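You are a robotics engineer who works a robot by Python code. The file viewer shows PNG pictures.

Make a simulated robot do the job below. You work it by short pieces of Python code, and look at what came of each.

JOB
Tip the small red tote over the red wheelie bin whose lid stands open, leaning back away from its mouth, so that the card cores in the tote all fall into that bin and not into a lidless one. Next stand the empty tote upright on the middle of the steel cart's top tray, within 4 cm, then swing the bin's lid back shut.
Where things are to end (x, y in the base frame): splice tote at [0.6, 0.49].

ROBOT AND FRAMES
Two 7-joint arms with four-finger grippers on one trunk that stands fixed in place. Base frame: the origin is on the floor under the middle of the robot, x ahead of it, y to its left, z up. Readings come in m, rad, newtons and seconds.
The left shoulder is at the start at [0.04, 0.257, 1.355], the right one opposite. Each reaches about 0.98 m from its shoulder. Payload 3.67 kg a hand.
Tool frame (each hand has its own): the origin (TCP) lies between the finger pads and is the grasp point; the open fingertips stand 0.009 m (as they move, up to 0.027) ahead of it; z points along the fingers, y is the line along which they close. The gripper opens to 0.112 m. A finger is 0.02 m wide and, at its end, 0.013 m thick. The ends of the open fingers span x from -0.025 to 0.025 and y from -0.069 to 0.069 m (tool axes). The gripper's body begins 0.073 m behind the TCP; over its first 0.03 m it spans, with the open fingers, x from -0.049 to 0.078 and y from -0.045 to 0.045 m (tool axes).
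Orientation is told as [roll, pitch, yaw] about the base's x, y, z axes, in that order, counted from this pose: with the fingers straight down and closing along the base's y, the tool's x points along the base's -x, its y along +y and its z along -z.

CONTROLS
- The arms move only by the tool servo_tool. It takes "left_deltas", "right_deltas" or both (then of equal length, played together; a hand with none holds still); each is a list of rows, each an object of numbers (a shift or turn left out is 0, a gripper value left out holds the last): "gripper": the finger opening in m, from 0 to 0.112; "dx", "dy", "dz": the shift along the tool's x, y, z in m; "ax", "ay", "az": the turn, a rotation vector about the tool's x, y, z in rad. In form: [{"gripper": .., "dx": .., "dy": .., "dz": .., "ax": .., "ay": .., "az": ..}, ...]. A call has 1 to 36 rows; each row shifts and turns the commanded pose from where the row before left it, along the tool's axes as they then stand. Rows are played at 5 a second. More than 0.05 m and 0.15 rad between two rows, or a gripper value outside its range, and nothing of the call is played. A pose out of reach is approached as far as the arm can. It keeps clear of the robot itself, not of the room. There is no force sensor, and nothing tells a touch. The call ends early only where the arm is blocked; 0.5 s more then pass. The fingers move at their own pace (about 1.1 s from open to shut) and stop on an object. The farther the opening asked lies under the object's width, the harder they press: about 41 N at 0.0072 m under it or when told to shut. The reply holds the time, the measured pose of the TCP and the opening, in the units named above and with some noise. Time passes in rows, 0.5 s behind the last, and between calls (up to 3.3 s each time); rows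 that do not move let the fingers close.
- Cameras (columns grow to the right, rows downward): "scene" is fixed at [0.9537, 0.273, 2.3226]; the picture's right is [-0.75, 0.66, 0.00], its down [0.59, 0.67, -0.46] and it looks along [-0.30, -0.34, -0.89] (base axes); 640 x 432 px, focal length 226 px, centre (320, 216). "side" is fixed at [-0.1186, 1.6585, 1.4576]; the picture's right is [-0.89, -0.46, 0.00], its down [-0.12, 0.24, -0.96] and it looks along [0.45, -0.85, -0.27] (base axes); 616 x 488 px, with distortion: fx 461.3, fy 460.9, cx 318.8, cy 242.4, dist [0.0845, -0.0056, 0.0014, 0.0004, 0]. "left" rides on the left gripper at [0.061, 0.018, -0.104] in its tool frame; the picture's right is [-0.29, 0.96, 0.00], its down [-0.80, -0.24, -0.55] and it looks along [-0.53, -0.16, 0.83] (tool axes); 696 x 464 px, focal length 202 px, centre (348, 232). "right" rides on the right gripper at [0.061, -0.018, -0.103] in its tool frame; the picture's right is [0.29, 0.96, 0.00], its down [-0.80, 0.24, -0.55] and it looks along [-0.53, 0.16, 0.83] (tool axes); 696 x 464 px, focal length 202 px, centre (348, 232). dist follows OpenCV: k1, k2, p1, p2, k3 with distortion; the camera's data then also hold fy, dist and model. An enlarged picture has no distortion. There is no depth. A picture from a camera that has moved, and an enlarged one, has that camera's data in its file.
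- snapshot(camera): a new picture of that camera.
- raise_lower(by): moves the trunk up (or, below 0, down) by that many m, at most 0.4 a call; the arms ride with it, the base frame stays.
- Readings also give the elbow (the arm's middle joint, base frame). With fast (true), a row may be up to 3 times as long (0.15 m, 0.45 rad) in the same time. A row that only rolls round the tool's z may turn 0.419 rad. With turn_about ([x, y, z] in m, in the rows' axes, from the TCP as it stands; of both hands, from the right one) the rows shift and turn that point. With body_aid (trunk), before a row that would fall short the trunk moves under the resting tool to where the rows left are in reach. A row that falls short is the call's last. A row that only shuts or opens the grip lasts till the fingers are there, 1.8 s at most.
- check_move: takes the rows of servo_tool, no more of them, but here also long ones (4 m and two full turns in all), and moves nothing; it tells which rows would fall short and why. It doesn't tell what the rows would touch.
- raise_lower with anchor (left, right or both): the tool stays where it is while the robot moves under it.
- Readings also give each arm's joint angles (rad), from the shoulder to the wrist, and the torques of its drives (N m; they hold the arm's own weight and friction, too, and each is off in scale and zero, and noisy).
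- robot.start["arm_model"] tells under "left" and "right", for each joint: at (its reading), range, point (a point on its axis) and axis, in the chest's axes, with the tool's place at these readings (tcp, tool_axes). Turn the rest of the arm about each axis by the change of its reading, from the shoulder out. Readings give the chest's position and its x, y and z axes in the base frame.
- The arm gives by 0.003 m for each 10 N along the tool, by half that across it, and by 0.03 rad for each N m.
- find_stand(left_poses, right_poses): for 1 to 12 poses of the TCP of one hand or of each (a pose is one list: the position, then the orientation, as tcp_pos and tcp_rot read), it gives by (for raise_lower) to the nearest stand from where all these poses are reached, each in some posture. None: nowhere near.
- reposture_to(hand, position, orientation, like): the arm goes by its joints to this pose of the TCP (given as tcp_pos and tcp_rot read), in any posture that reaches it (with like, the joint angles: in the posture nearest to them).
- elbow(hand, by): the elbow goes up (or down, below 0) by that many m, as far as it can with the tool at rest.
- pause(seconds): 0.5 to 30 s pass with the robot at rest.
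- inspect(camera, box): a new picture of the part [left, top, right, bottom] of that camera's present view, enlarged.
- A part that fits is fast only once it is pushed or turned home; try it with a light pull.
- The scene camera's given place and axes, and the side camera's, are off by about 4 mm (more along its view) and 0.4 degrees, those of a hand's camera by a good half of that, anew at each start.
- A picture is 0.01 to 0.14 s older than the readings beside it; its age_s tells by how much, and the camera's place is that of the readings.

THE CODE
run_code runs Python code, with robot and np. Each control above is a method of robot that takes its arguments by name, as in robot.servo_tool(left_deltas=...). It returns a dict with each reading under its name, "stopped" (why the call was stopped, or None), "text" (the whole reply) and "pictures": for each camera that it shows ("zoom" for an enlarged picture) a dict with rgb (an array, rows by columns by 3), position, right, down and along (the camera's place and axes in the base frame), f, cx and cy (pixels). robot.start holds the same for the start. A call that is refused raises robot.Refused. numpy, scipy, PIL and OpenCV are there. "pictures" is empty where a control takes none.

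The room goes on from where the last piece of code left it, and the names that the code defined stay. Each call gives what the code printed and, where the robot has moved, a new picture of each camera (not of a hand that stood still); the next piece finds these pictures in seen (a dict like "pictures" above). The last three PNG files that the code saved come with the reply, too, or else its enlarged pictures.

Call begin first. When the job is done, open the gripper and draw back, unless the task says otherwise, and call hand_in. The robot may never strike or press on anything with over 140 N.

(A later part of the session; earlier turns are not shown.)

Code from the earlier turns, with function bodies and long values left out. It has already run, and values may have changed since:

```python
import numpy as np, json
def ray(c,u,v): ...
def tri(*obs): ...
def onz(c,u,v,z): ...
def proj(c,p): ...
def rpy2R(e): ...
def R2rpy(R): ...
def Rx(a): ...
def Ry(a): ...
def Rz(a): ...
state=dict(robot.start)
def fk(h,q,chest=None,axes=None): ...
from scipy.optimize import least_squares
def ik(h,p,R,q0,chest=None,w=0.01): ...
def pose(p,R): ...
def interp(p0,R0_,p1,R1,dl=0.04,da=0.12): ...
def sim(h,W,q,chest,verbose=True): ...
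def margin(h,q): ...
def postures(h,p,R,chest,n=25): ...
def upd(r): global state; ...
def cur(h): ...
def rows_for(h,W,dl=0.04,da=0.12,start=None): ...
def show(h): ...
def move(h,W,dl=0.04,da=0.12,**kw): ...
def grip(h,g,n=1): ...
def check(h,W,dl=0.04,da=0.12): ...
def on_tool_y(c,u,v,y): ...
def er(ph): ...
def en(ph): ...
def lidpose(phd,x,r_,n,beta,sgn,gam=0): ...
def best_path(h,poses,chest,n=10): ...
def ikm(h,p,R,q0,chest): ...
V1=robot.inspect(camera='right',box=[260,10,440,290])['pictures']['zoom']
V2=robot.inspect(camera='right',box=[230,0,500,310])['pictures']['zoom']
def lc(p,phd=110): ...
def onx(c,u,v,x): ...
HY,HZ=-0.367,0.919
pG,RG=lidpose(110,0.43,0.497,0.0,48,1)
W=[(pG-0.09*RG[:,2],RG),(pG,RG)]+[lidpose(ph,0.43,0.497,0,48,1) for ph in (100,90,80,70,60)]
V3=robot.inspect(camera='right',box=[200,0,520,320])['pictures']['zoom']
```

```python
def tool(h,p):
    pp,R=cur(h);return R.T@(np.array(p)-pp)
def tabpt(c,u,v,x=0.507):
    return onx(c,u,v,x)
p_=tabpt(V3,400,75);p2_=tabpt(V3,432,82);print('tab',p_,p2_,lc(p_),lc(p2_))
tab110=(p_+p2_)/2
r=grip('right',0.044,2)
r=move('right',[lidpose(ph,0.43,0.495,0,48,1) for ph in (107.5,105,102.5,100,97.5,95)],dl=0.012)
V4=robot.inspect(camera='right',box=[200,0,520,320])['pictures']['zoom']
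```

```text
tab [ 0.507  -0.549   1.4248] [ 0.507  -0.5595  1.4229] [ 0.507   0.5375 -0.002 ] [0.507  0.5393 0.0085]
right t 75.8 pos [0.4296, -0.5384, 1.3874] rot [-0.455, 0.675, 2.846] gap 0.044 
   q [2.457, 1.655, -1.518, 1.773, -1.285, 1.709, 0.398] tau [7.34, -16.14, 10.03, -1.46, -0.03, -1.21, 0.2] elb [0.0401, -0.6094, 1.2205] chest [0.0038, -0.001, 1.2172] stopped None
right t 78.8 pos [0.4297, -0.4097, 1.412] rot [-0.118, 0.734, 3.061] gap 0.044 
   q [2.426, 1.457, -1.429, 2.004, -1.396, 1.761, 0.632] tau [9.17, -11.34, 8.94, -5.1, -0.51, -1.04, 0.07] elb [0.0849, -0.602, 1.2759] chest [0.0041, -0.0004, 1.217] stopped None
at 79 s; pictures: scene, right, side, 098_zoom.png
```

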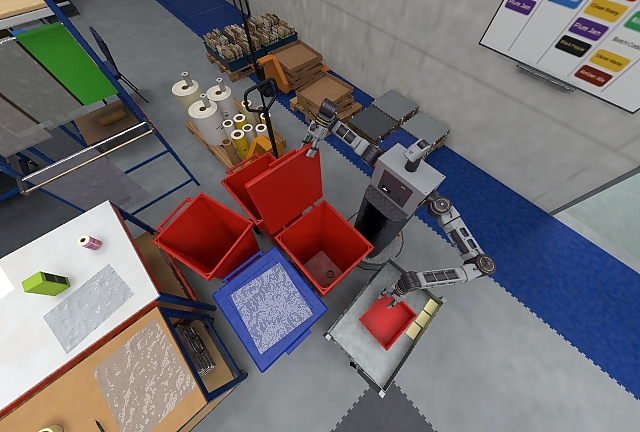

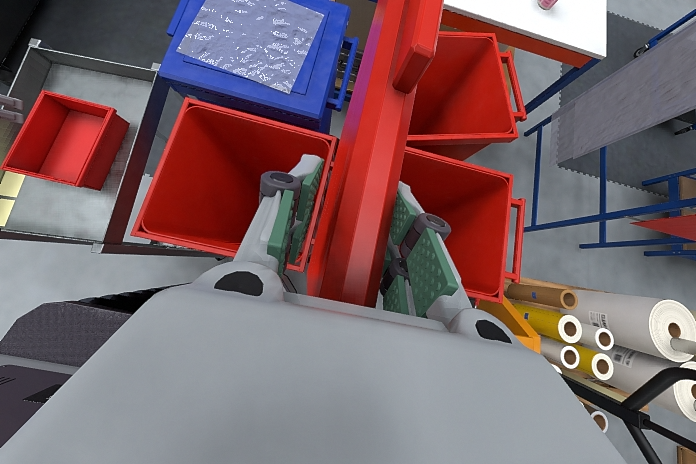

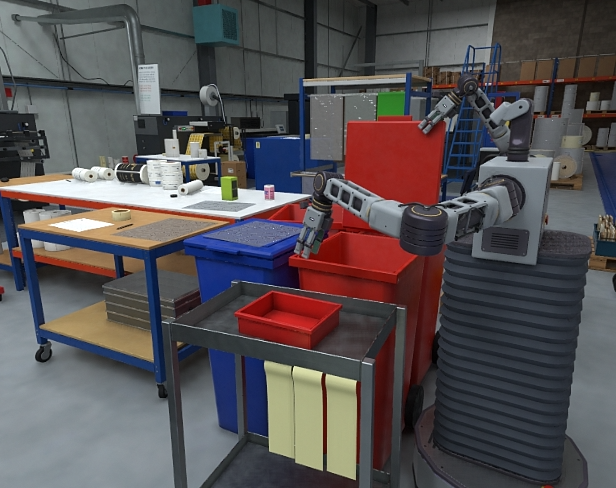

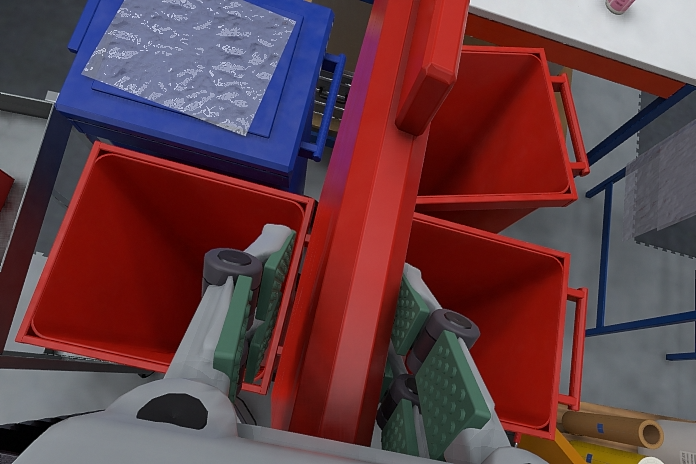

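```python
def polar(p): return np.hypot(p[1]-HY,p[2]-HZ),np.degrees(np.arctan2(p[2]-HZ,p[1]-HY))
tab95=(tabpt(V4,421,66)+tabpt(V4,455,75))/2;print(tab110,polar(tab110),tab95,polar(tab95))
r=grip('right',0.040,1)
r=move('right',[lidpose(ph,0.43,0.495,0,48,1) for ph in np.arange(93,77,-1.5)],dl=0.014)
V5=robot.inspect(camera='right',box=[200,0,520,320])['pictures']['zoom']
```

```text
[ 0.507  -0.5542  1.4238] (np.float64(0.538448629919162), np.float64(110.34865196496467)) [ 0.507  -0.4221  1.4559] (np.float64(0.5397650655841099), np.float64(95.85825170322568))
right t 79.3 pos [0.4301, -0.4095, 1.4117] rot [-0.118, 0.734, 3.061] gap 0.0404 
   q [2.424, 1.457, -1.429, 2.004, -1.396, 1.761, 0.632] tau [8.68, -11.27, 8.44, -5.47, -0.6, -1.09, 0.16] elb [0.0844, -0.6014, 1.2743] chest [0.004, -0.0003, 1.217] stopped None
right t 82.3 pos [0.4303, -0.2622, 1.4028] rot [0.27, 0.711, -2.961] gap 0.0404 
   q [2.525, 1.1, -1.55, 2.129, -1.456, 1.827, 0.892] tau [10.22, -6.01, 8.83, -9.31, -1.31, -0.25, 0.16] elb [0.1494, -0.5536, 1.3717] chest [0.0041, 0.0005, 1.2158] stopped None
at 82 s; pictures: scene, right, side, 102_zoom.png
```

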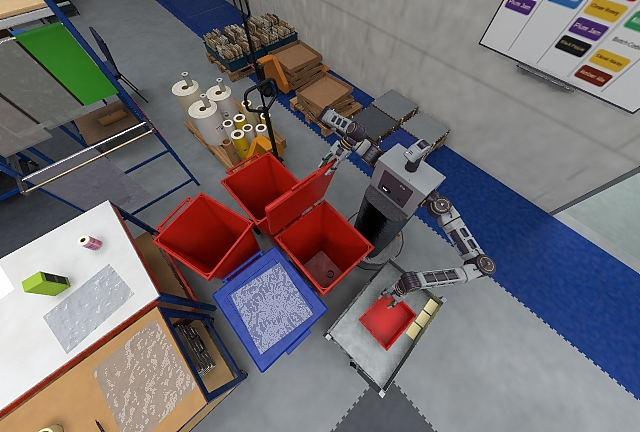

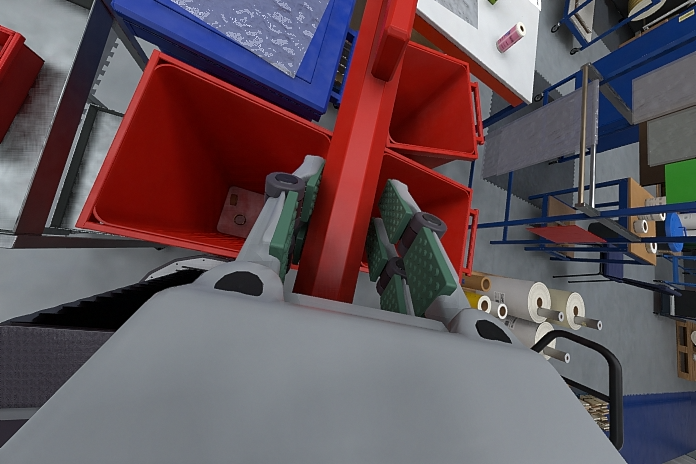

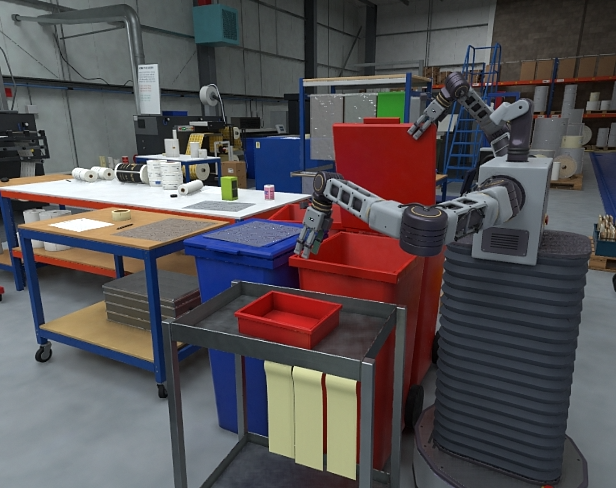

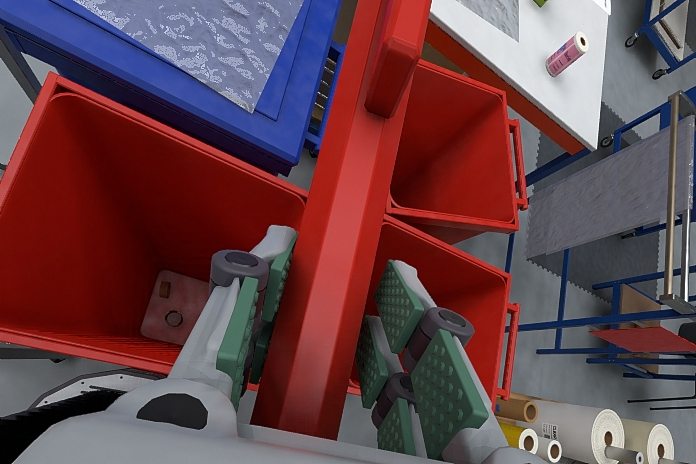

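```python
tab78=(tabpt(V5,385,43)+tabpt(V5,420,52))/2;print(tab78,polar(tab78))
r=move('right',[lidpose(ph,0.43,0.497,0,48,1) for ph in np.arange(76.5,67,-1.5)],dl=0.015)
V6=robot.inspect(camera='right',box=[200,0,520,320])['pictures']['zoom']
```

```text
[ 0.507  -0.2478  1.4464] (np.float64(0.5407435647008861), np.float64(77.2666533731013))
right t 84.2 pos [0.4297, -0.1755, 1.3784] rot [0.521, 0.664, -2.805] gap 0.0404 
   q [2.513, 0.824, -1.588, 2.143, -1.497, 1.883, 1.033] tau [12.46, -2.1, 8.83, -9.61, -1.25, 0.49, 0.31] elb [0.1958, -0.4907, 1.4305] chest [0.0049, 0.0017, 1.2175] stopped None
at 84 s; pictures: scene, right, side, 105_zoom.png
```

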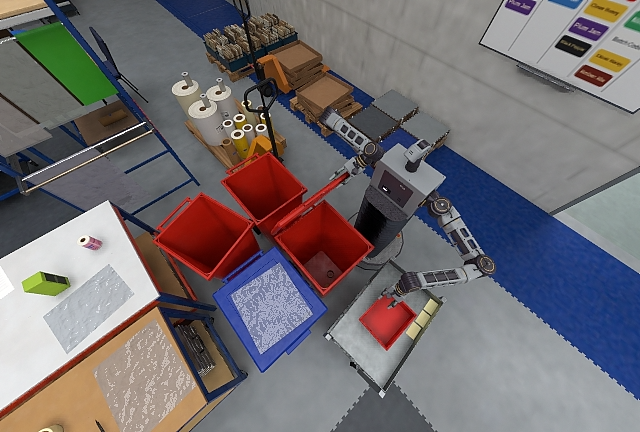

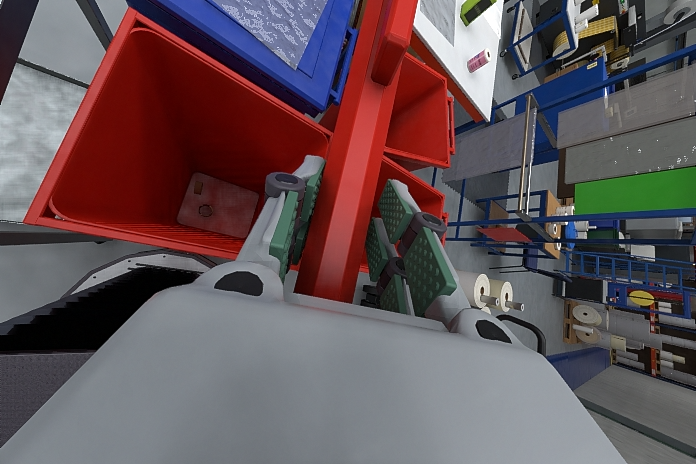

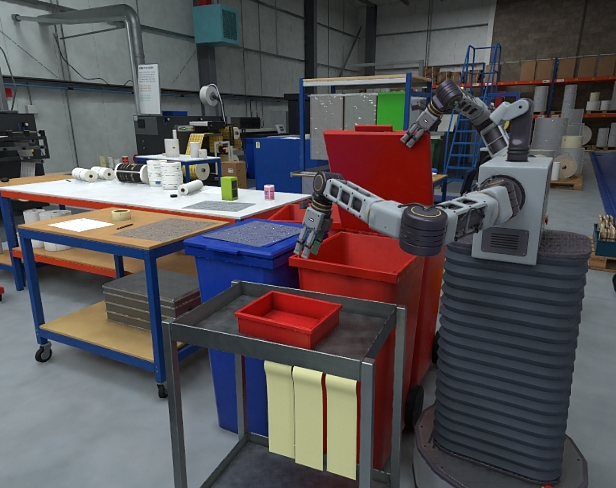

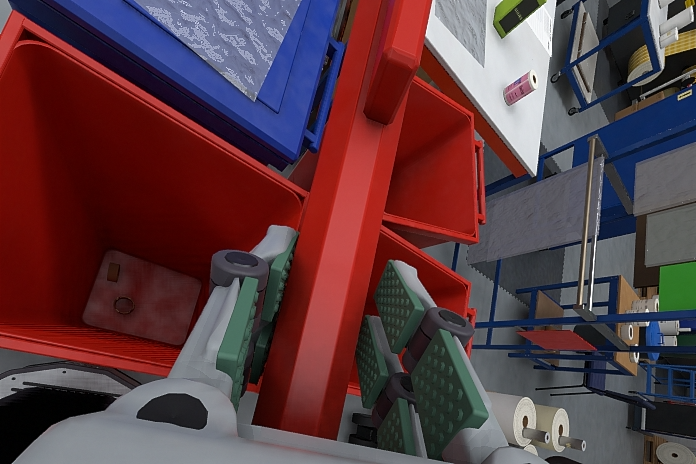

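```python
tab67=(tabpt(V6,385,48)+tabpt(V6,420,58))/2;print(tab67,polar(tab67))
r=move('right',[lidpose(ph,0.43,0.497,0,48,1) for ph in np.arange(66,58.5,-1.4)],dl=0.015)
V7=robot.inspect(camera='right',box=[200,0,520,320])['pictures']['zoom']
pL,RL=lidpose(58.5,0.595,0.547,0,78,1)
print(RL, cur('left')[1])
pm,Rm=lidpose(35,0.58,0.72,0,70,1)
WL=[(pm,Rm),(lidpose(50,0.58,0.64,0,75,1)),(pL-0.06*RL[:,2],RL)]
WL2=[(pL,RL)]+[lidpose(ph,0.595,0.546,0,b,1,g) for ph,b,g in ((45,84,0),(30,88,4),(15,90,10),(0,90,15))]
sim('left',WL+WL2,np.array(state['left_joint angles']),np.array(state['chest position']))
print(robot.check_move(left_deltas=rows_for('left',WL+WL2,0.08,0.25))['text'])
```

```text
[ 0.507  -0.1531  1.4185] (np.float64(0.5433459965329195), np.float64(66.81452056073516))
right t 85.8 pos [0.4294, -0.1126, 1.345] rot [0.67, 0.614, -2.711] gap 0.0404 
   q [2.552, 0.593, -1.689, 2.122, -1.484, 1.864, 1.136] tau [14.09, 2.24, 7.93, -9.83, -1.42, 1.06, 0.14] elb [0.2121, -0.4256, 1.4739] chest [0.0048, 0.0022, 1.2171] stopped None
[[ 0.9781  0.      0.2079]
 [ 0.1086 -0.8526 -0.5111]
 [ 0.1773  0.5225 -0.834 ]] [[ 0.9417 -0.0043  0.3363]
 [-0.0043 -1.     -0.0005]
 [ 0.3363 -0.0009 -0.9417]]
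  err 0.000 [ 1.43  1.08 -0.81  1.74 -1.09  1.3   0.91] elb [0.23 0.56 1.21] wr [0.5  0.39 1.45]
  err 0.000 [ 1.82  0.56 -1.01  1.46 -1.29  1.54  1.16] elb [0.34 0.42 1.31] wr [0.52 0.18 1.57]
  err 0.000 [ 1.98  0.24 -1.1   1.14 -1.32  1.66  1.14] elb [0.35 0.32 1.37] wr [0.54 0.06 1.62]
  err 0.000 [ 1.91  0.23 -1.13  1.19 -1.37  1.57  1.16] elb [0.37 0.31 1.35] wr [0.55 0.03 1.57]
  err 0.000 [ 1.6   0.58 -1.02  1.52 -1.24  1.42  1.07] elb [0.35 0.43 1.24] wr [0.57 0.17 1.46]
  err 0.000 [ 1.26  0.84 -0.92  1.66 -1.07  1.28  0.78] elb [0.29 0.5  1.16] wr [0.59 0.29 1.32]
  err 0.000 [ 0.93  0.94 -0.86  1.61 -0.91  1.2   0.39] elb [0.23 0.53 1.1 ] wr [0.6  0.36 1.15]
  err 0.000 [ 0.67  0.84 -0.83  1.39 -0.78  1.2  -0.01] elb [0.21 0.51 1.03] wr [0.6  0.39 0.98]
every row is in reach
at 86 s; pictures: scene, right, side, 108_zoom.png
```

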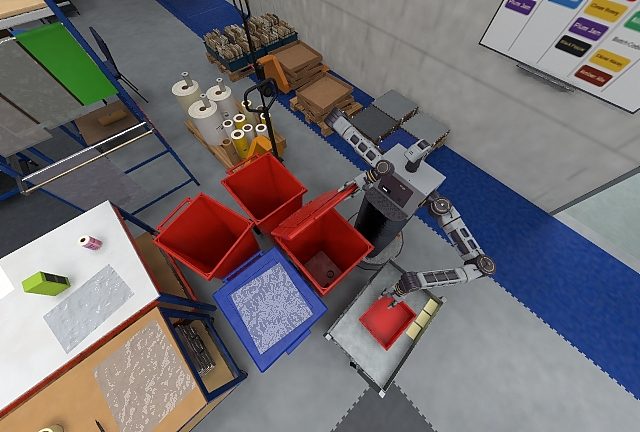

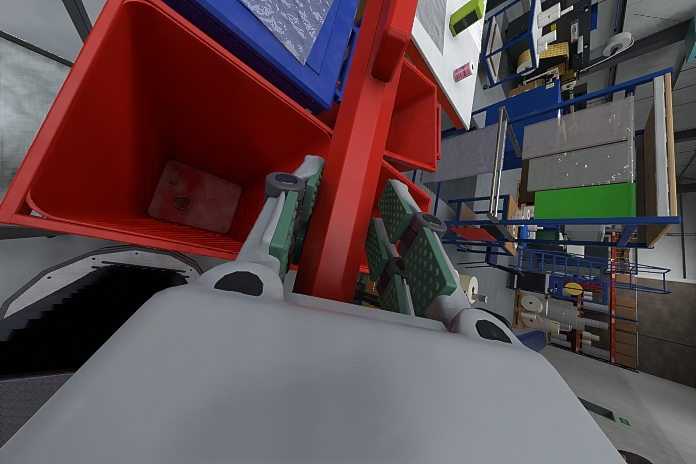

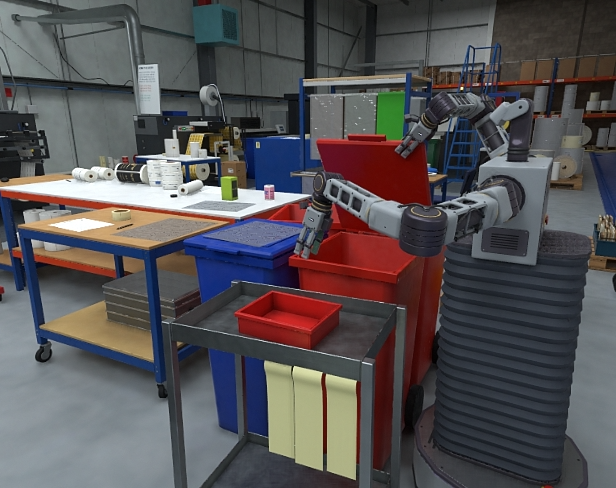

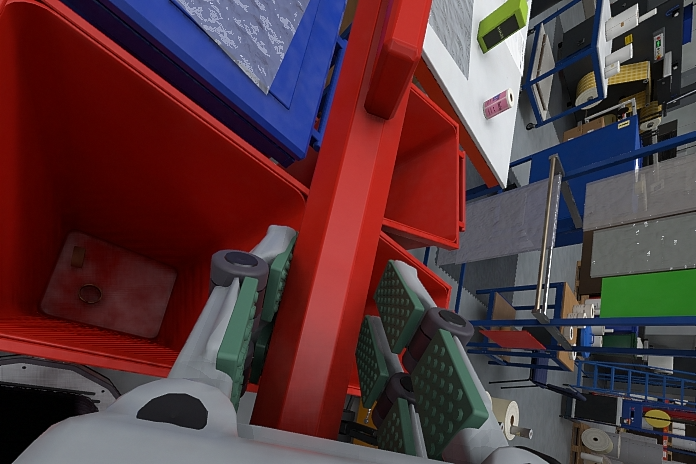

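```python
tab59=(tabpt(V7,385,40)+tabpt(V7,420,50))/2;print(tab59,polar(tab59))
r=move('left',WL,dl=0.03,da=0.1);show('right')
U1=robot.inspect(camera='left',box=[180,20,520,330])['pictures']['zoom']
z=robot.inspect(camera='side',box=[300,70,470,200])
```

```text
[ 0.507  -0.0829  1.3843] (np.float64(0.5451618003866449), np.float64(58.59173267114971))
left t 91.0 pos [0.5801, -0.0526, 1.4348] rot [0.563, 0.18, -3.03] gap 0.0497 
   q [1.97, 0.251, -1.075, 1.164, -1.337, 1.665, 1.157] tau [24.79, 2.66, 11.0, -0.96, 0.06, -1.07, 0.13] elb [0.354, 0.3137, 1.3646] chest [0.0049, -0.0004, 1.2169] stopped None
right t 91.0 pos [0.4307, -0.1138, 1.3459] rot [0.669, 0.612, -2.713] gap 0.0404 
   q [2.553, 0.593, -1.688, 2.122, -1.482, 1.864, 1.136] tau [13.14, 1.75, 7.9, -10.35, -1.58, 0.66, 0.33] elb [0.2157, -0.4302, 1.4727] chest [0.0049, -0.0004, 1.2169] stopped None
at 91 s; pictures: scene, left, side, 112_zoom.png, 113_zoom.png
```

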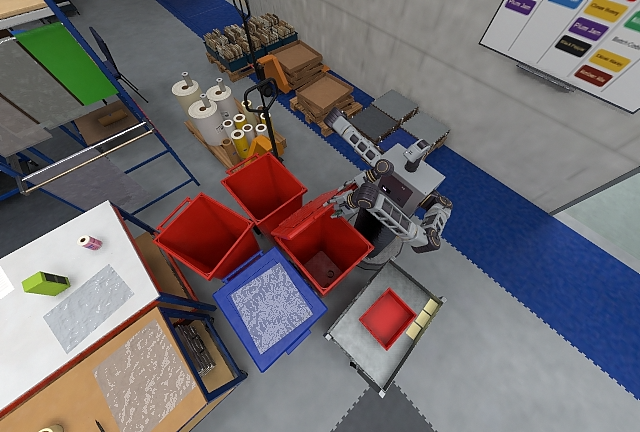

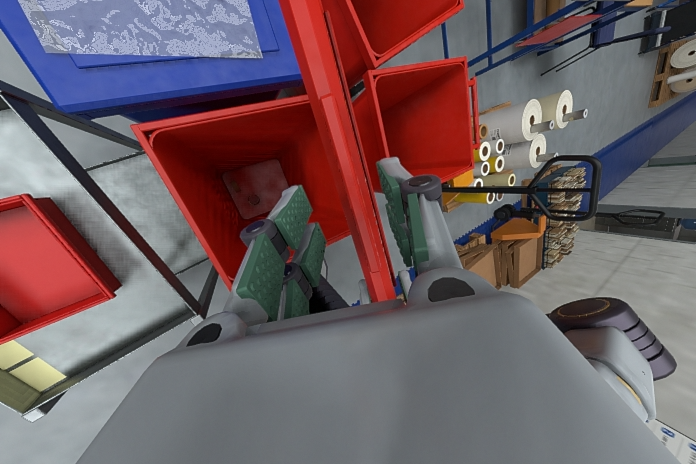

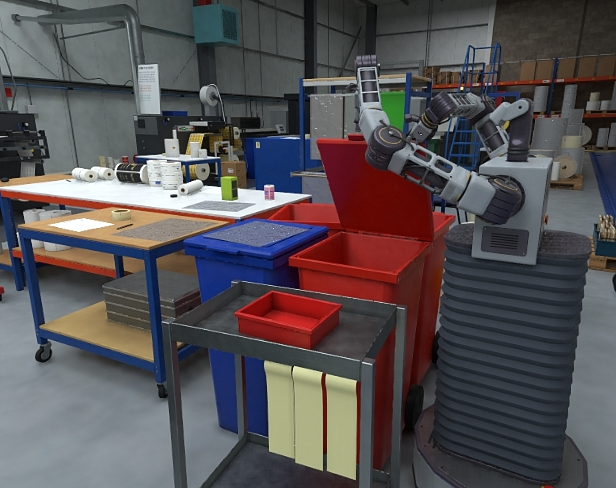

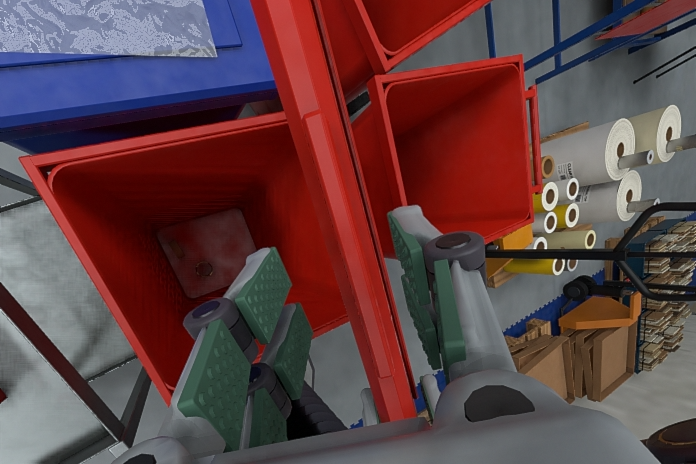

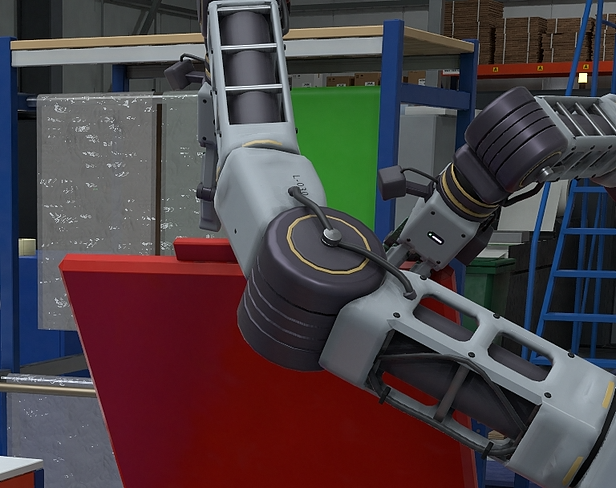

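```python
for uv,x in [((313,114),0.665),((386,377),0.507)]:
    p_=onx(U1,*uv,x);print(p_,polar(p_),tool('left',p_))
print(tri((U1,386,377),(V7,402,45)))
pL,RL=lidpose(58.6,0.595,0.554,0,78,1)
r=move('left',[(pL,RL)],dl=0.012)
U2=robot.inspect(camera='left',box=[180,20,520,330])['pictures']['zoom']
z=robot.inspect(camera='right',box=[300,0,460,110])
z=robot.inspect(camera='scene',box=[295,165,385,245])
```

```text
[ 0.665  -0.0922  1.3739] (np.float64(0.5314778035597166), np.float64(58.86320583635083)) [0.0678 0.0016 0.0888]
[ 0.507  -0.0835  1.389 ] (np.float64(0.5489047919198569), np.float64(58.90438248841321)) [-0.0831  0.0023  0.0386]
(array([ 0.5054, -0.0834,  1.3857]), [0.0016, 0.0016])
left t 92.5 pos [0.5967, -0.0778, 1.3927] rot [0.552, 0.18, -3.032] gap 0.0497 
   q [1.916, 0.225, -1.114, 1.185, -1.372, 1.6, 1.159] tau [26.4, 1.95, 11.11, -1.27, 0.03, -1.06, 0.04] elb [0.3649, 0.307, 1.3494] chest [0.0051, -0.0005, 1.2169] stopped None
at 93 s; pictures: scene, left, side, 116_zoom.png, 117_zoom.png, 118_zoom.png
```

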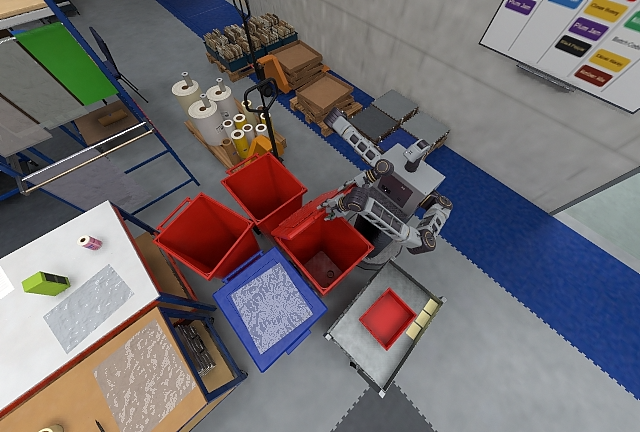

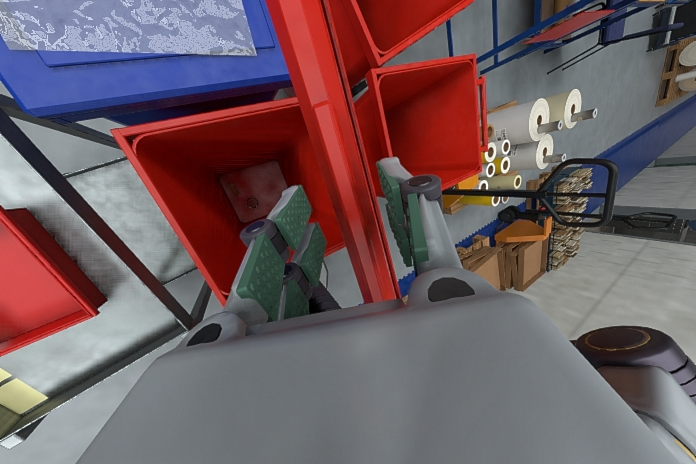

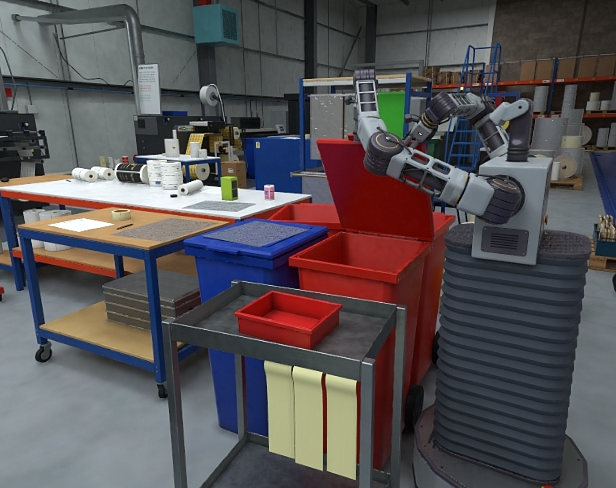

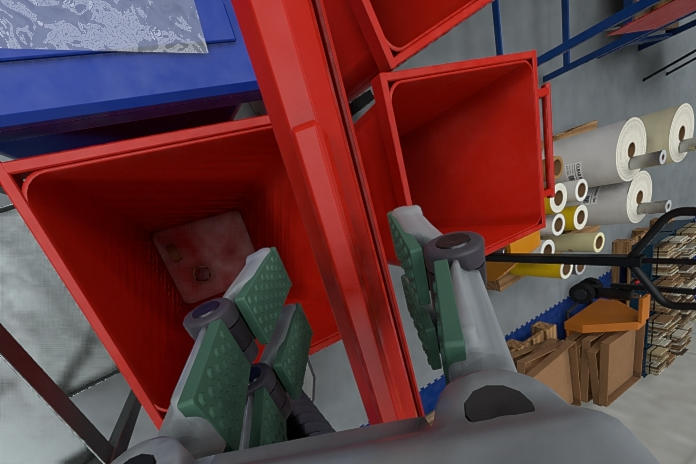

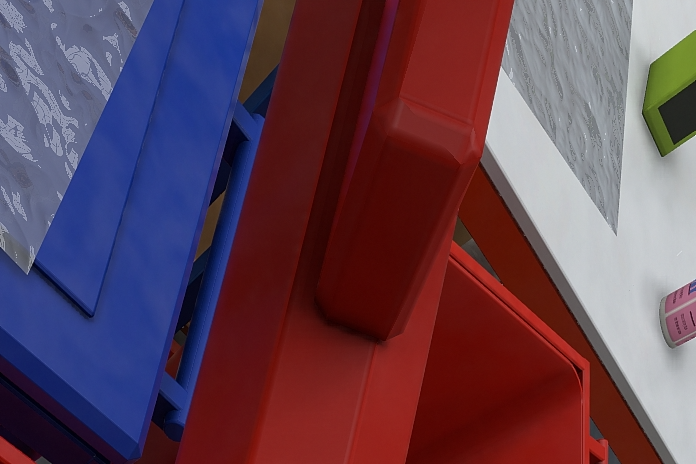

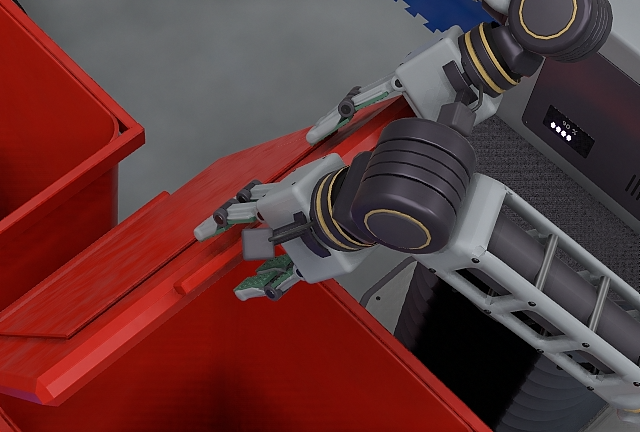

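```python
pL,RL=lidpose(58.7,0.595,0.549,0,84,1)
r=move('left',[(pL,RL)],dl=0.004,da=0.04)
r=grip('left',0.019,2)
U3=robot.inspect(camera='left',box=[230,60,480,310])['pictures']['zoom']
z=robot.inspect(camera='scene',box=[305,185,355,230])
z=robot.inspect(camera='side',box=[335,105,400,160])
```

```text
left t 93.6 pos [0.5934, -0.0826, 1.3899] rot [0.548, 0.093, -3.09] gap 0.0497 
   q [1.908, 0.18, -1.098, 1.091, -1.311, 1.658, 1.107] tau [25.96, 2.96, 10.74, -0.28, 0.24, -0.98, 0.11] elb [0.3669, 0.2922, 1.3461] chest [0.0052, -0.0007, 1.2169] stopped None
left t 94.9 pos [0.5962, -0.0821, 1.3876] rot [0.552, 0.086, -3.088] gap 0.0298 
   q [1.902, 0.187, -1.096, 1.1, -1.307, 1.655, 1.112] tau [27.54, 3.72, 12.07, -0.15, 0.39, -0.68, 0.05] elb [0.37, 0.2952, 1.3462] chest [0.0046, -0.0016, 1.217] stopped None
at 95 s; pictures: scene, left, side, 122_zoom.png, 123_zoom.png, 124_zoom.png
```

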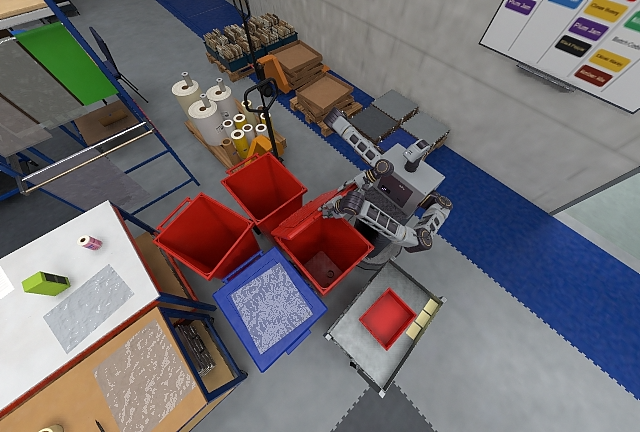

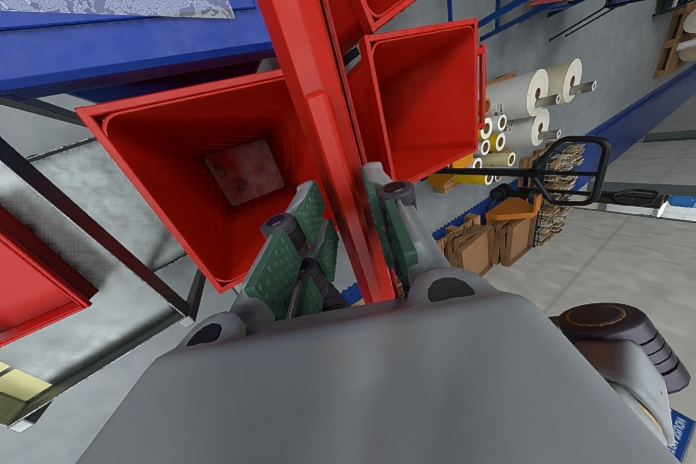

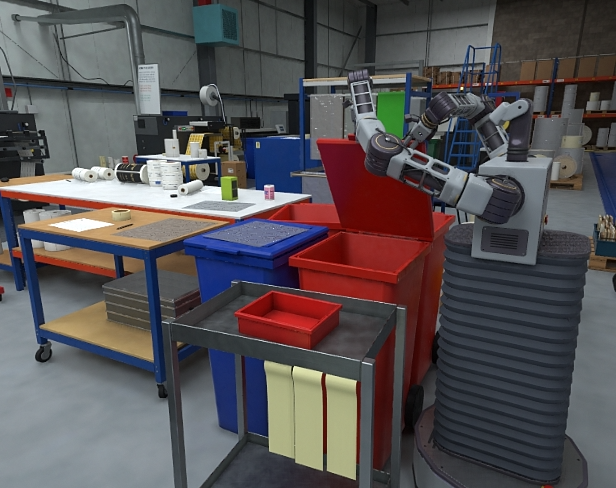

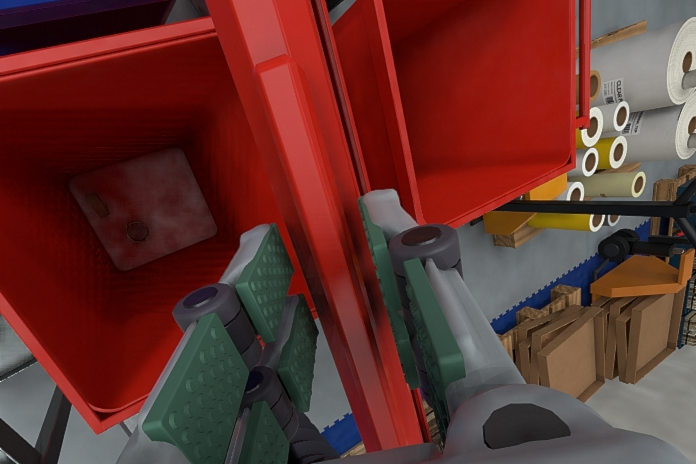

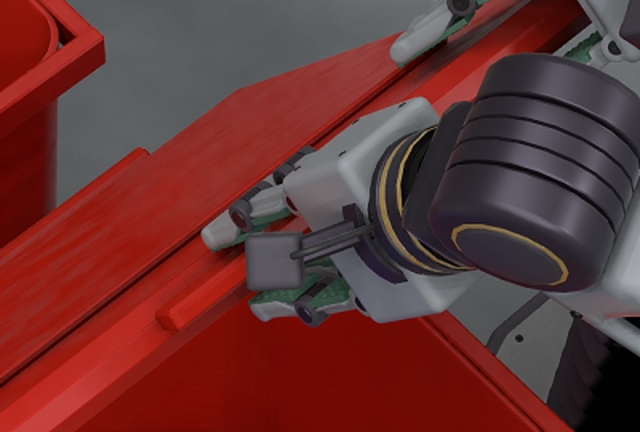

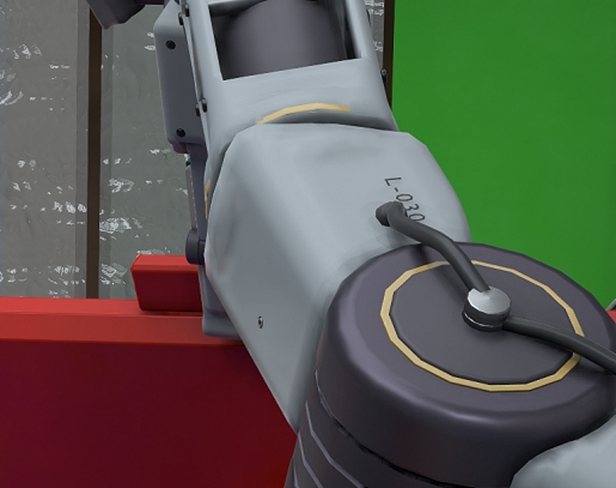

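```python
r=grip('left',0.036,1)
pL,RL=lidpose(58.7,0.595,0.557,0,86,1)
r=move('left',[(pL,RL)],dl=0.004,da=0.04)
r=grip('left',0.019,2)
U3=robot.inspect(camera='left',box=[230,60,480,310])['pictures']['zoom']
z=robot.inspect(camera='scene',box=[305,185,355,230])
```

```text
left t 96.7 pos [0.5943, -0.0815, 1.3886] rot [0.553, 0.09, -3.084] gap 0.0358 
   q [1.904, 0.187, -1.096, 1.1, -1.309, 1.655, 1.112] tau [25.82, 1.89, 10.87, -0.73, 0.23, -1.0, 0.07] elb [0.37, 0.2952, 1.3462] chest [0.0059, -0.0001, 1.2162] stopped None
left t 97.6 pos [0.5949, -0.078, 1.3941] rot [0.542, 0.056, -3.107] gap 0.0358 
   q [1.916, 0.166, -1.091, 1.04, -1.286, 1.693, 1.086] tau [26.16, 3.02, 10.65, -0.01, 0.3, -0.96, 0.13] elb [0.3645, 0.2852, 1.3496] chest [0.0059, -0.0003, 1.2162] stopped None
left t 98.3 pos [0.5956, -0.0776, 1.3944] rot [0.542, 0.056, -3.107] gap 0.019 
   q [1.916, 0.164, -1.091, 1.037, -1.285, 1.695, 1.082] tau [27.18, 3.31, 10.73, -0.14, 0.35, -0.75, 0.09] elb [0.3645, 0.2852, 1.3496] chest [0.006, -0.0002, 1.2162] stopped None
at 98 s; pictures: scene, left, side, 129_zoom.png, 130_zoom.png
```

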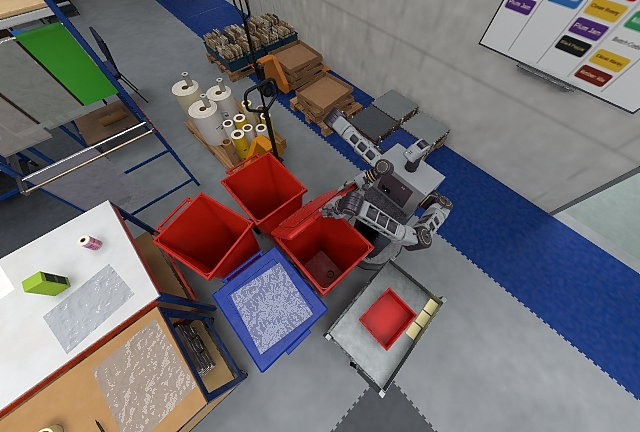

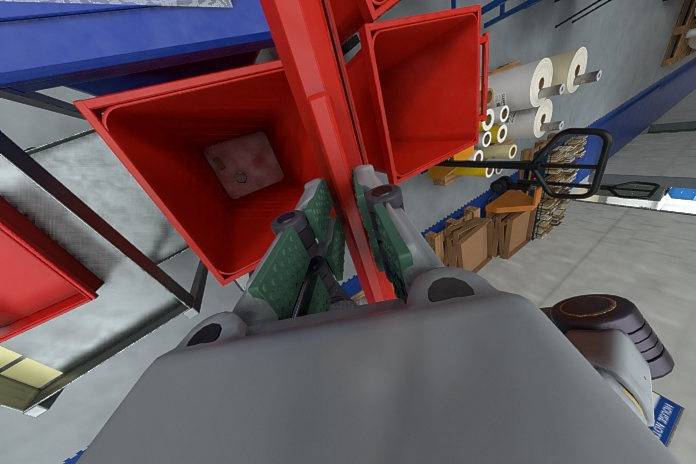

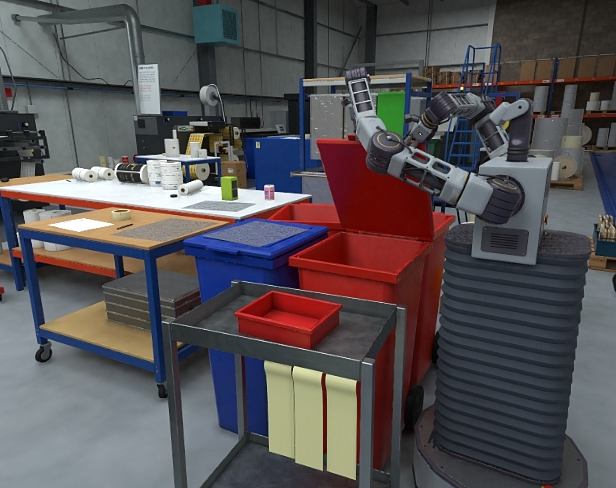

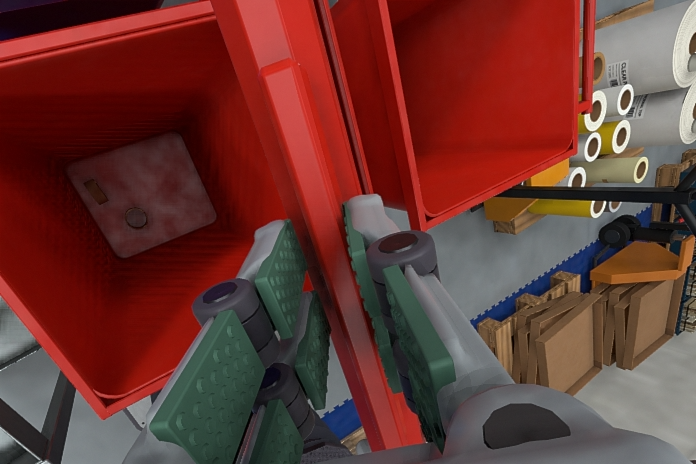

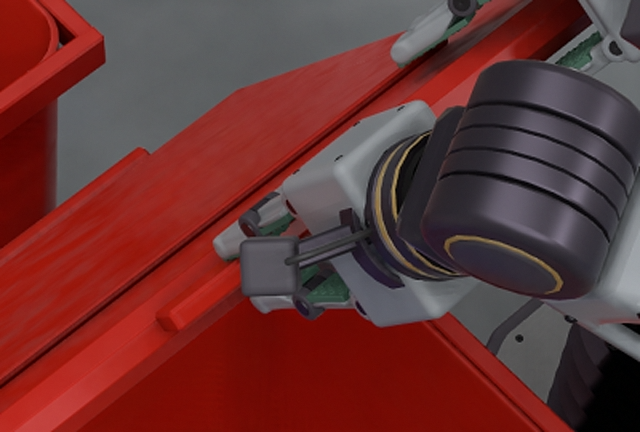

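```python
r=grip('left',0.006,1)
g=state['left_finger_gap']
r=grip('left',0.017,1)
print('pinch gap',g)
pR,RR=cur('right')
WR=[(pR-0.05*RR[:,2]+0.02*er(np.radians(59)),RR)]
print(WR[0][0])
p2,R2=lidpose(80,0.40,0.60,0,40,1)
WR2=[(p2,R2),lidpose(100,0.38,0.58,0,35,1)]
sim('right',WR+WR2,np.array(state['right_joint angles']),np.array(state['chest position']))
print(robot.check_move(right_deltas=rows_for('right',WR+WR2,0.04,0.12))['text'])
```

```text
left t 99.1 pos [0.5954, -0.0791, 1.394] rot [0.547, 0.058, -3.106] gap 0.0119 
   q [1.916, 0.164, -1.089, 1.038, -1.285, 1.693, 1.084] tau [26.29, 4.27, 9.86, -1.21, -0.12, -0.2, 0.03] elb [0.3639, 0.2846, 1.3514] chest [0.0064, -0.0001, 1.2162] stopped None
left t 99.9 pos [0.5952, -0.0775, 1.3935] rot [0.547, 0.058, -3.106] gap 0.0169 
   q [1.915, 0.166, -1.089, 1.04, -1.285, 1.691, 1.084] tau [25.46, 3.54, 10.38, 0.1, 0.37, -0.42, 0.13] elb [0.3649, 0.2879, 1.3504] chest [0.0061, -0.0002, 1.2162] stopped None
pinch gap 0.0119
[ 0.3977 -0.0856  1.3939]
  err 0.000 [ 2.61  0.5  -1.61  2.01 -1.38  1.93  1.12] elb [ 0.21 -0.4   1.5 ] wr [ 0.25 -0.    1.54]
  err 0.000 [ 2.67  1.03 -1.5   1.96 -1.43  1.85  0.81] elb [ 0.14 -0.54  1.41] wr [ 0.23 -0.24  1.65]
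  err 0.000 [ 2.67  1.54 -1.47  1.91 -1.39  1.75  0.55] elb [ 0.06 -0.61  1.26] wr [ 0.2  -0.49  1.62]
every row is in reach
at 100 s; pictures: scene, side
```

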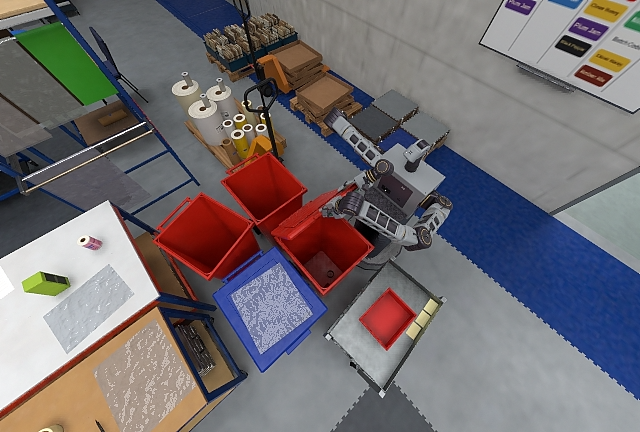

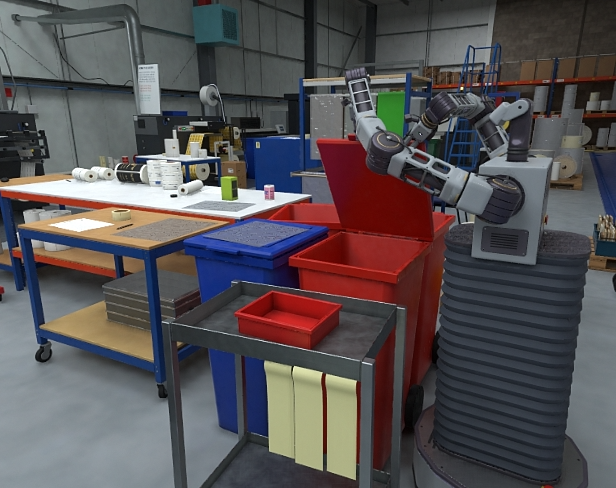

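```python
r=grip('right',0.06,2)
pR,RR=cur('right')
r=move('right',[(pR-0.02*RR[:,2]+0.065*er(np.radians(59)),RR)],dl=0.015);show('left')
```

```text
right t 100.7 pos [0.4303, -0.1144, 1.3455] rot [0.679, 0.614, -2.707] gap 0.0595 
   q [2.555, 0.592, -1.689, 2.124, -1.485, 1.868, 1.136] tau [14.11, 0.36, 7.58, -9.67, -1.41, 0.49, 0.12] elb [0.2128, -0.4252, 1.4733] chest [0.0058, -0.0002, 1.2162] stopped None
right t 102.9 pos [0.4174, -0.0737, 1.4131] rot [0.678, 0.615, -2.704] gap 0.0595 
   q [2.669, 0.454, -1.674, 1.923, -1.375, 1.89, 1.058] tau [11.3, 3.45, 7.1, -10.78, -1.4, 0.18, 0.15] elb [0.193, -0.3808, 1.5131] chest [0.0052, -0.0002, 1.2177] stopped None
left t 102.9 pos [0.5955, -0.0774, 1.3945] rot [0.545, 0.056, -3.105] gap 0.0169 
   q [1.913, 0.168, -1.091, 1.045, -1.285, 1.693, 1.086] tau [27.7, 1.8, 11.37, -0.3, 0.54, -1.36, 0.06] elb [0.3664, 0.287, 1.3508] chest [0.0052, -0.0002, 1.2177] stopped None
at 103 s; pictures: scene, right, side
```

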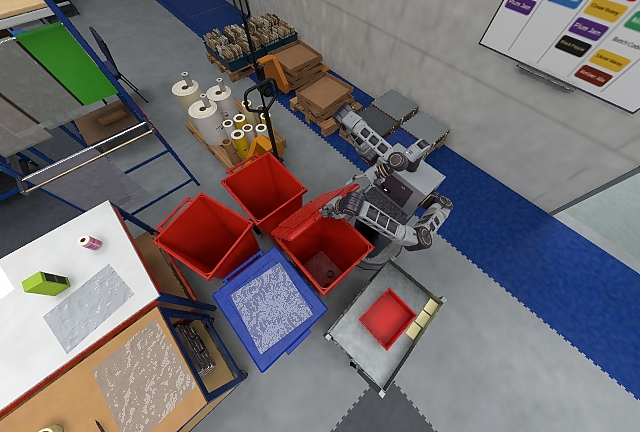

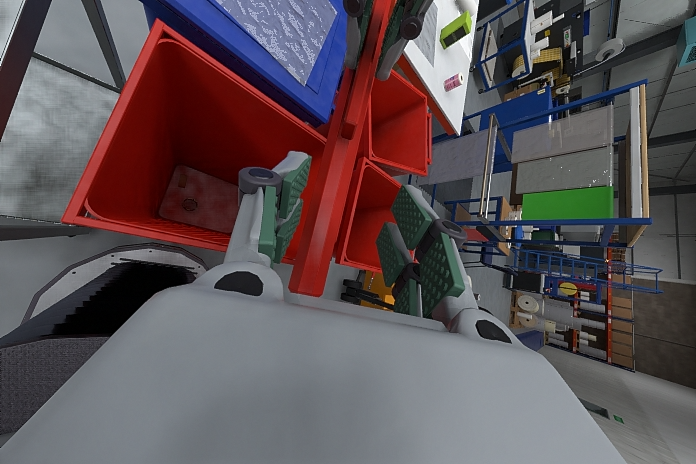

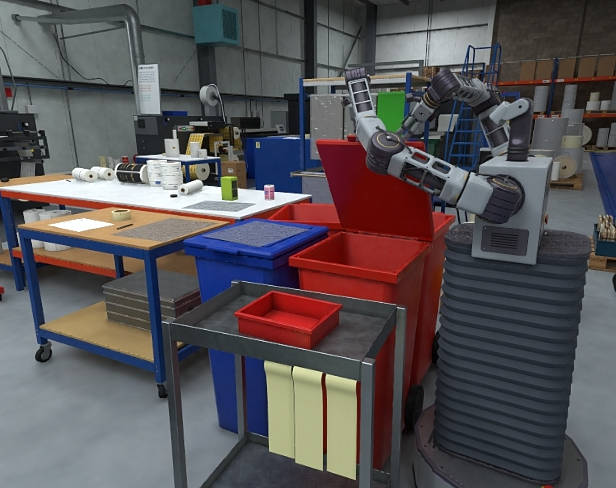

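```python
Rz_=robot.inspect(camera='right',box=[310,0,440,150])
r=move('right',[lidpose(70,0.41,0.59,0,45,1)]+WR2,dl=0.035)
P=np.array([tab110,tab95,tab78,tab67,tab59])[:,1:]
s=least_squares(lambda v:np.hypot(P[:,0]-v[0],P[:,1]-v[1])-v[2],[HY,HZ,0.54]);print(s.x,s.fun)
Ua=robot.inspect(camera='left',box=[230,60,480,310])['pictures']['zoom']
def arcL(phs,r0,r1,b0,b1,g0,g1):
    n=len(phs)
    return [lidpose(ph,0.595,r0+(r1-r0)*(i+1)/n,0,b0+(b1-b0)*(i+1)/n,1,g0+(g1-g0)*(i+1)/n) for i,ph in enumerate(phs)]
r=move('left',arcL(np.linspace(57.5,45,10),0.557,0.559,86,89,0,0),dl=0.016)
Ub=robot.inspect(camera='left',box=[230,60,480,310])['pictures']['zoom']
```

```text
right t 106.0 pos [0.3792, -0.4688, 1.4896] rot [-0.306, 0.938, 2.888] gap 0.0595 
   q [2.66, 1.539, -1.449, 1.92, -1.393, 1.754, 0.557] tau [5.52, -15.34, 6.33, -4.67, -0.47, -1.15, 0.2] elb [0.0563, -0.6056, 1.2575] chest [0.0047, -0.0028, 1.2164] stopped None
[-0.3611  0.9023  0.5564] [-0.0002  0.0006 -0.0006  0.0001  0.0001]
left t 108.4 pos [0.5947, 0.0278, 1.3134] rot [0.781, 0.012, -3.128] gap 0.0169 
   q [1.597, 0.553, -0.969, 1.447, -1.183, 1.522, 1.023] tau [28.15, -0.99, 13.09, 0.71, 0.8, -1.66, -0.01] elb [0.3499, 0.4185, 1.2464] chest [0.0042, 0.0001, 1.2159] stopped None
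at 108 s; pictures: scene, right, left, side, 139_zoom.png, 141_zoom.png, 143_zoom.png
```

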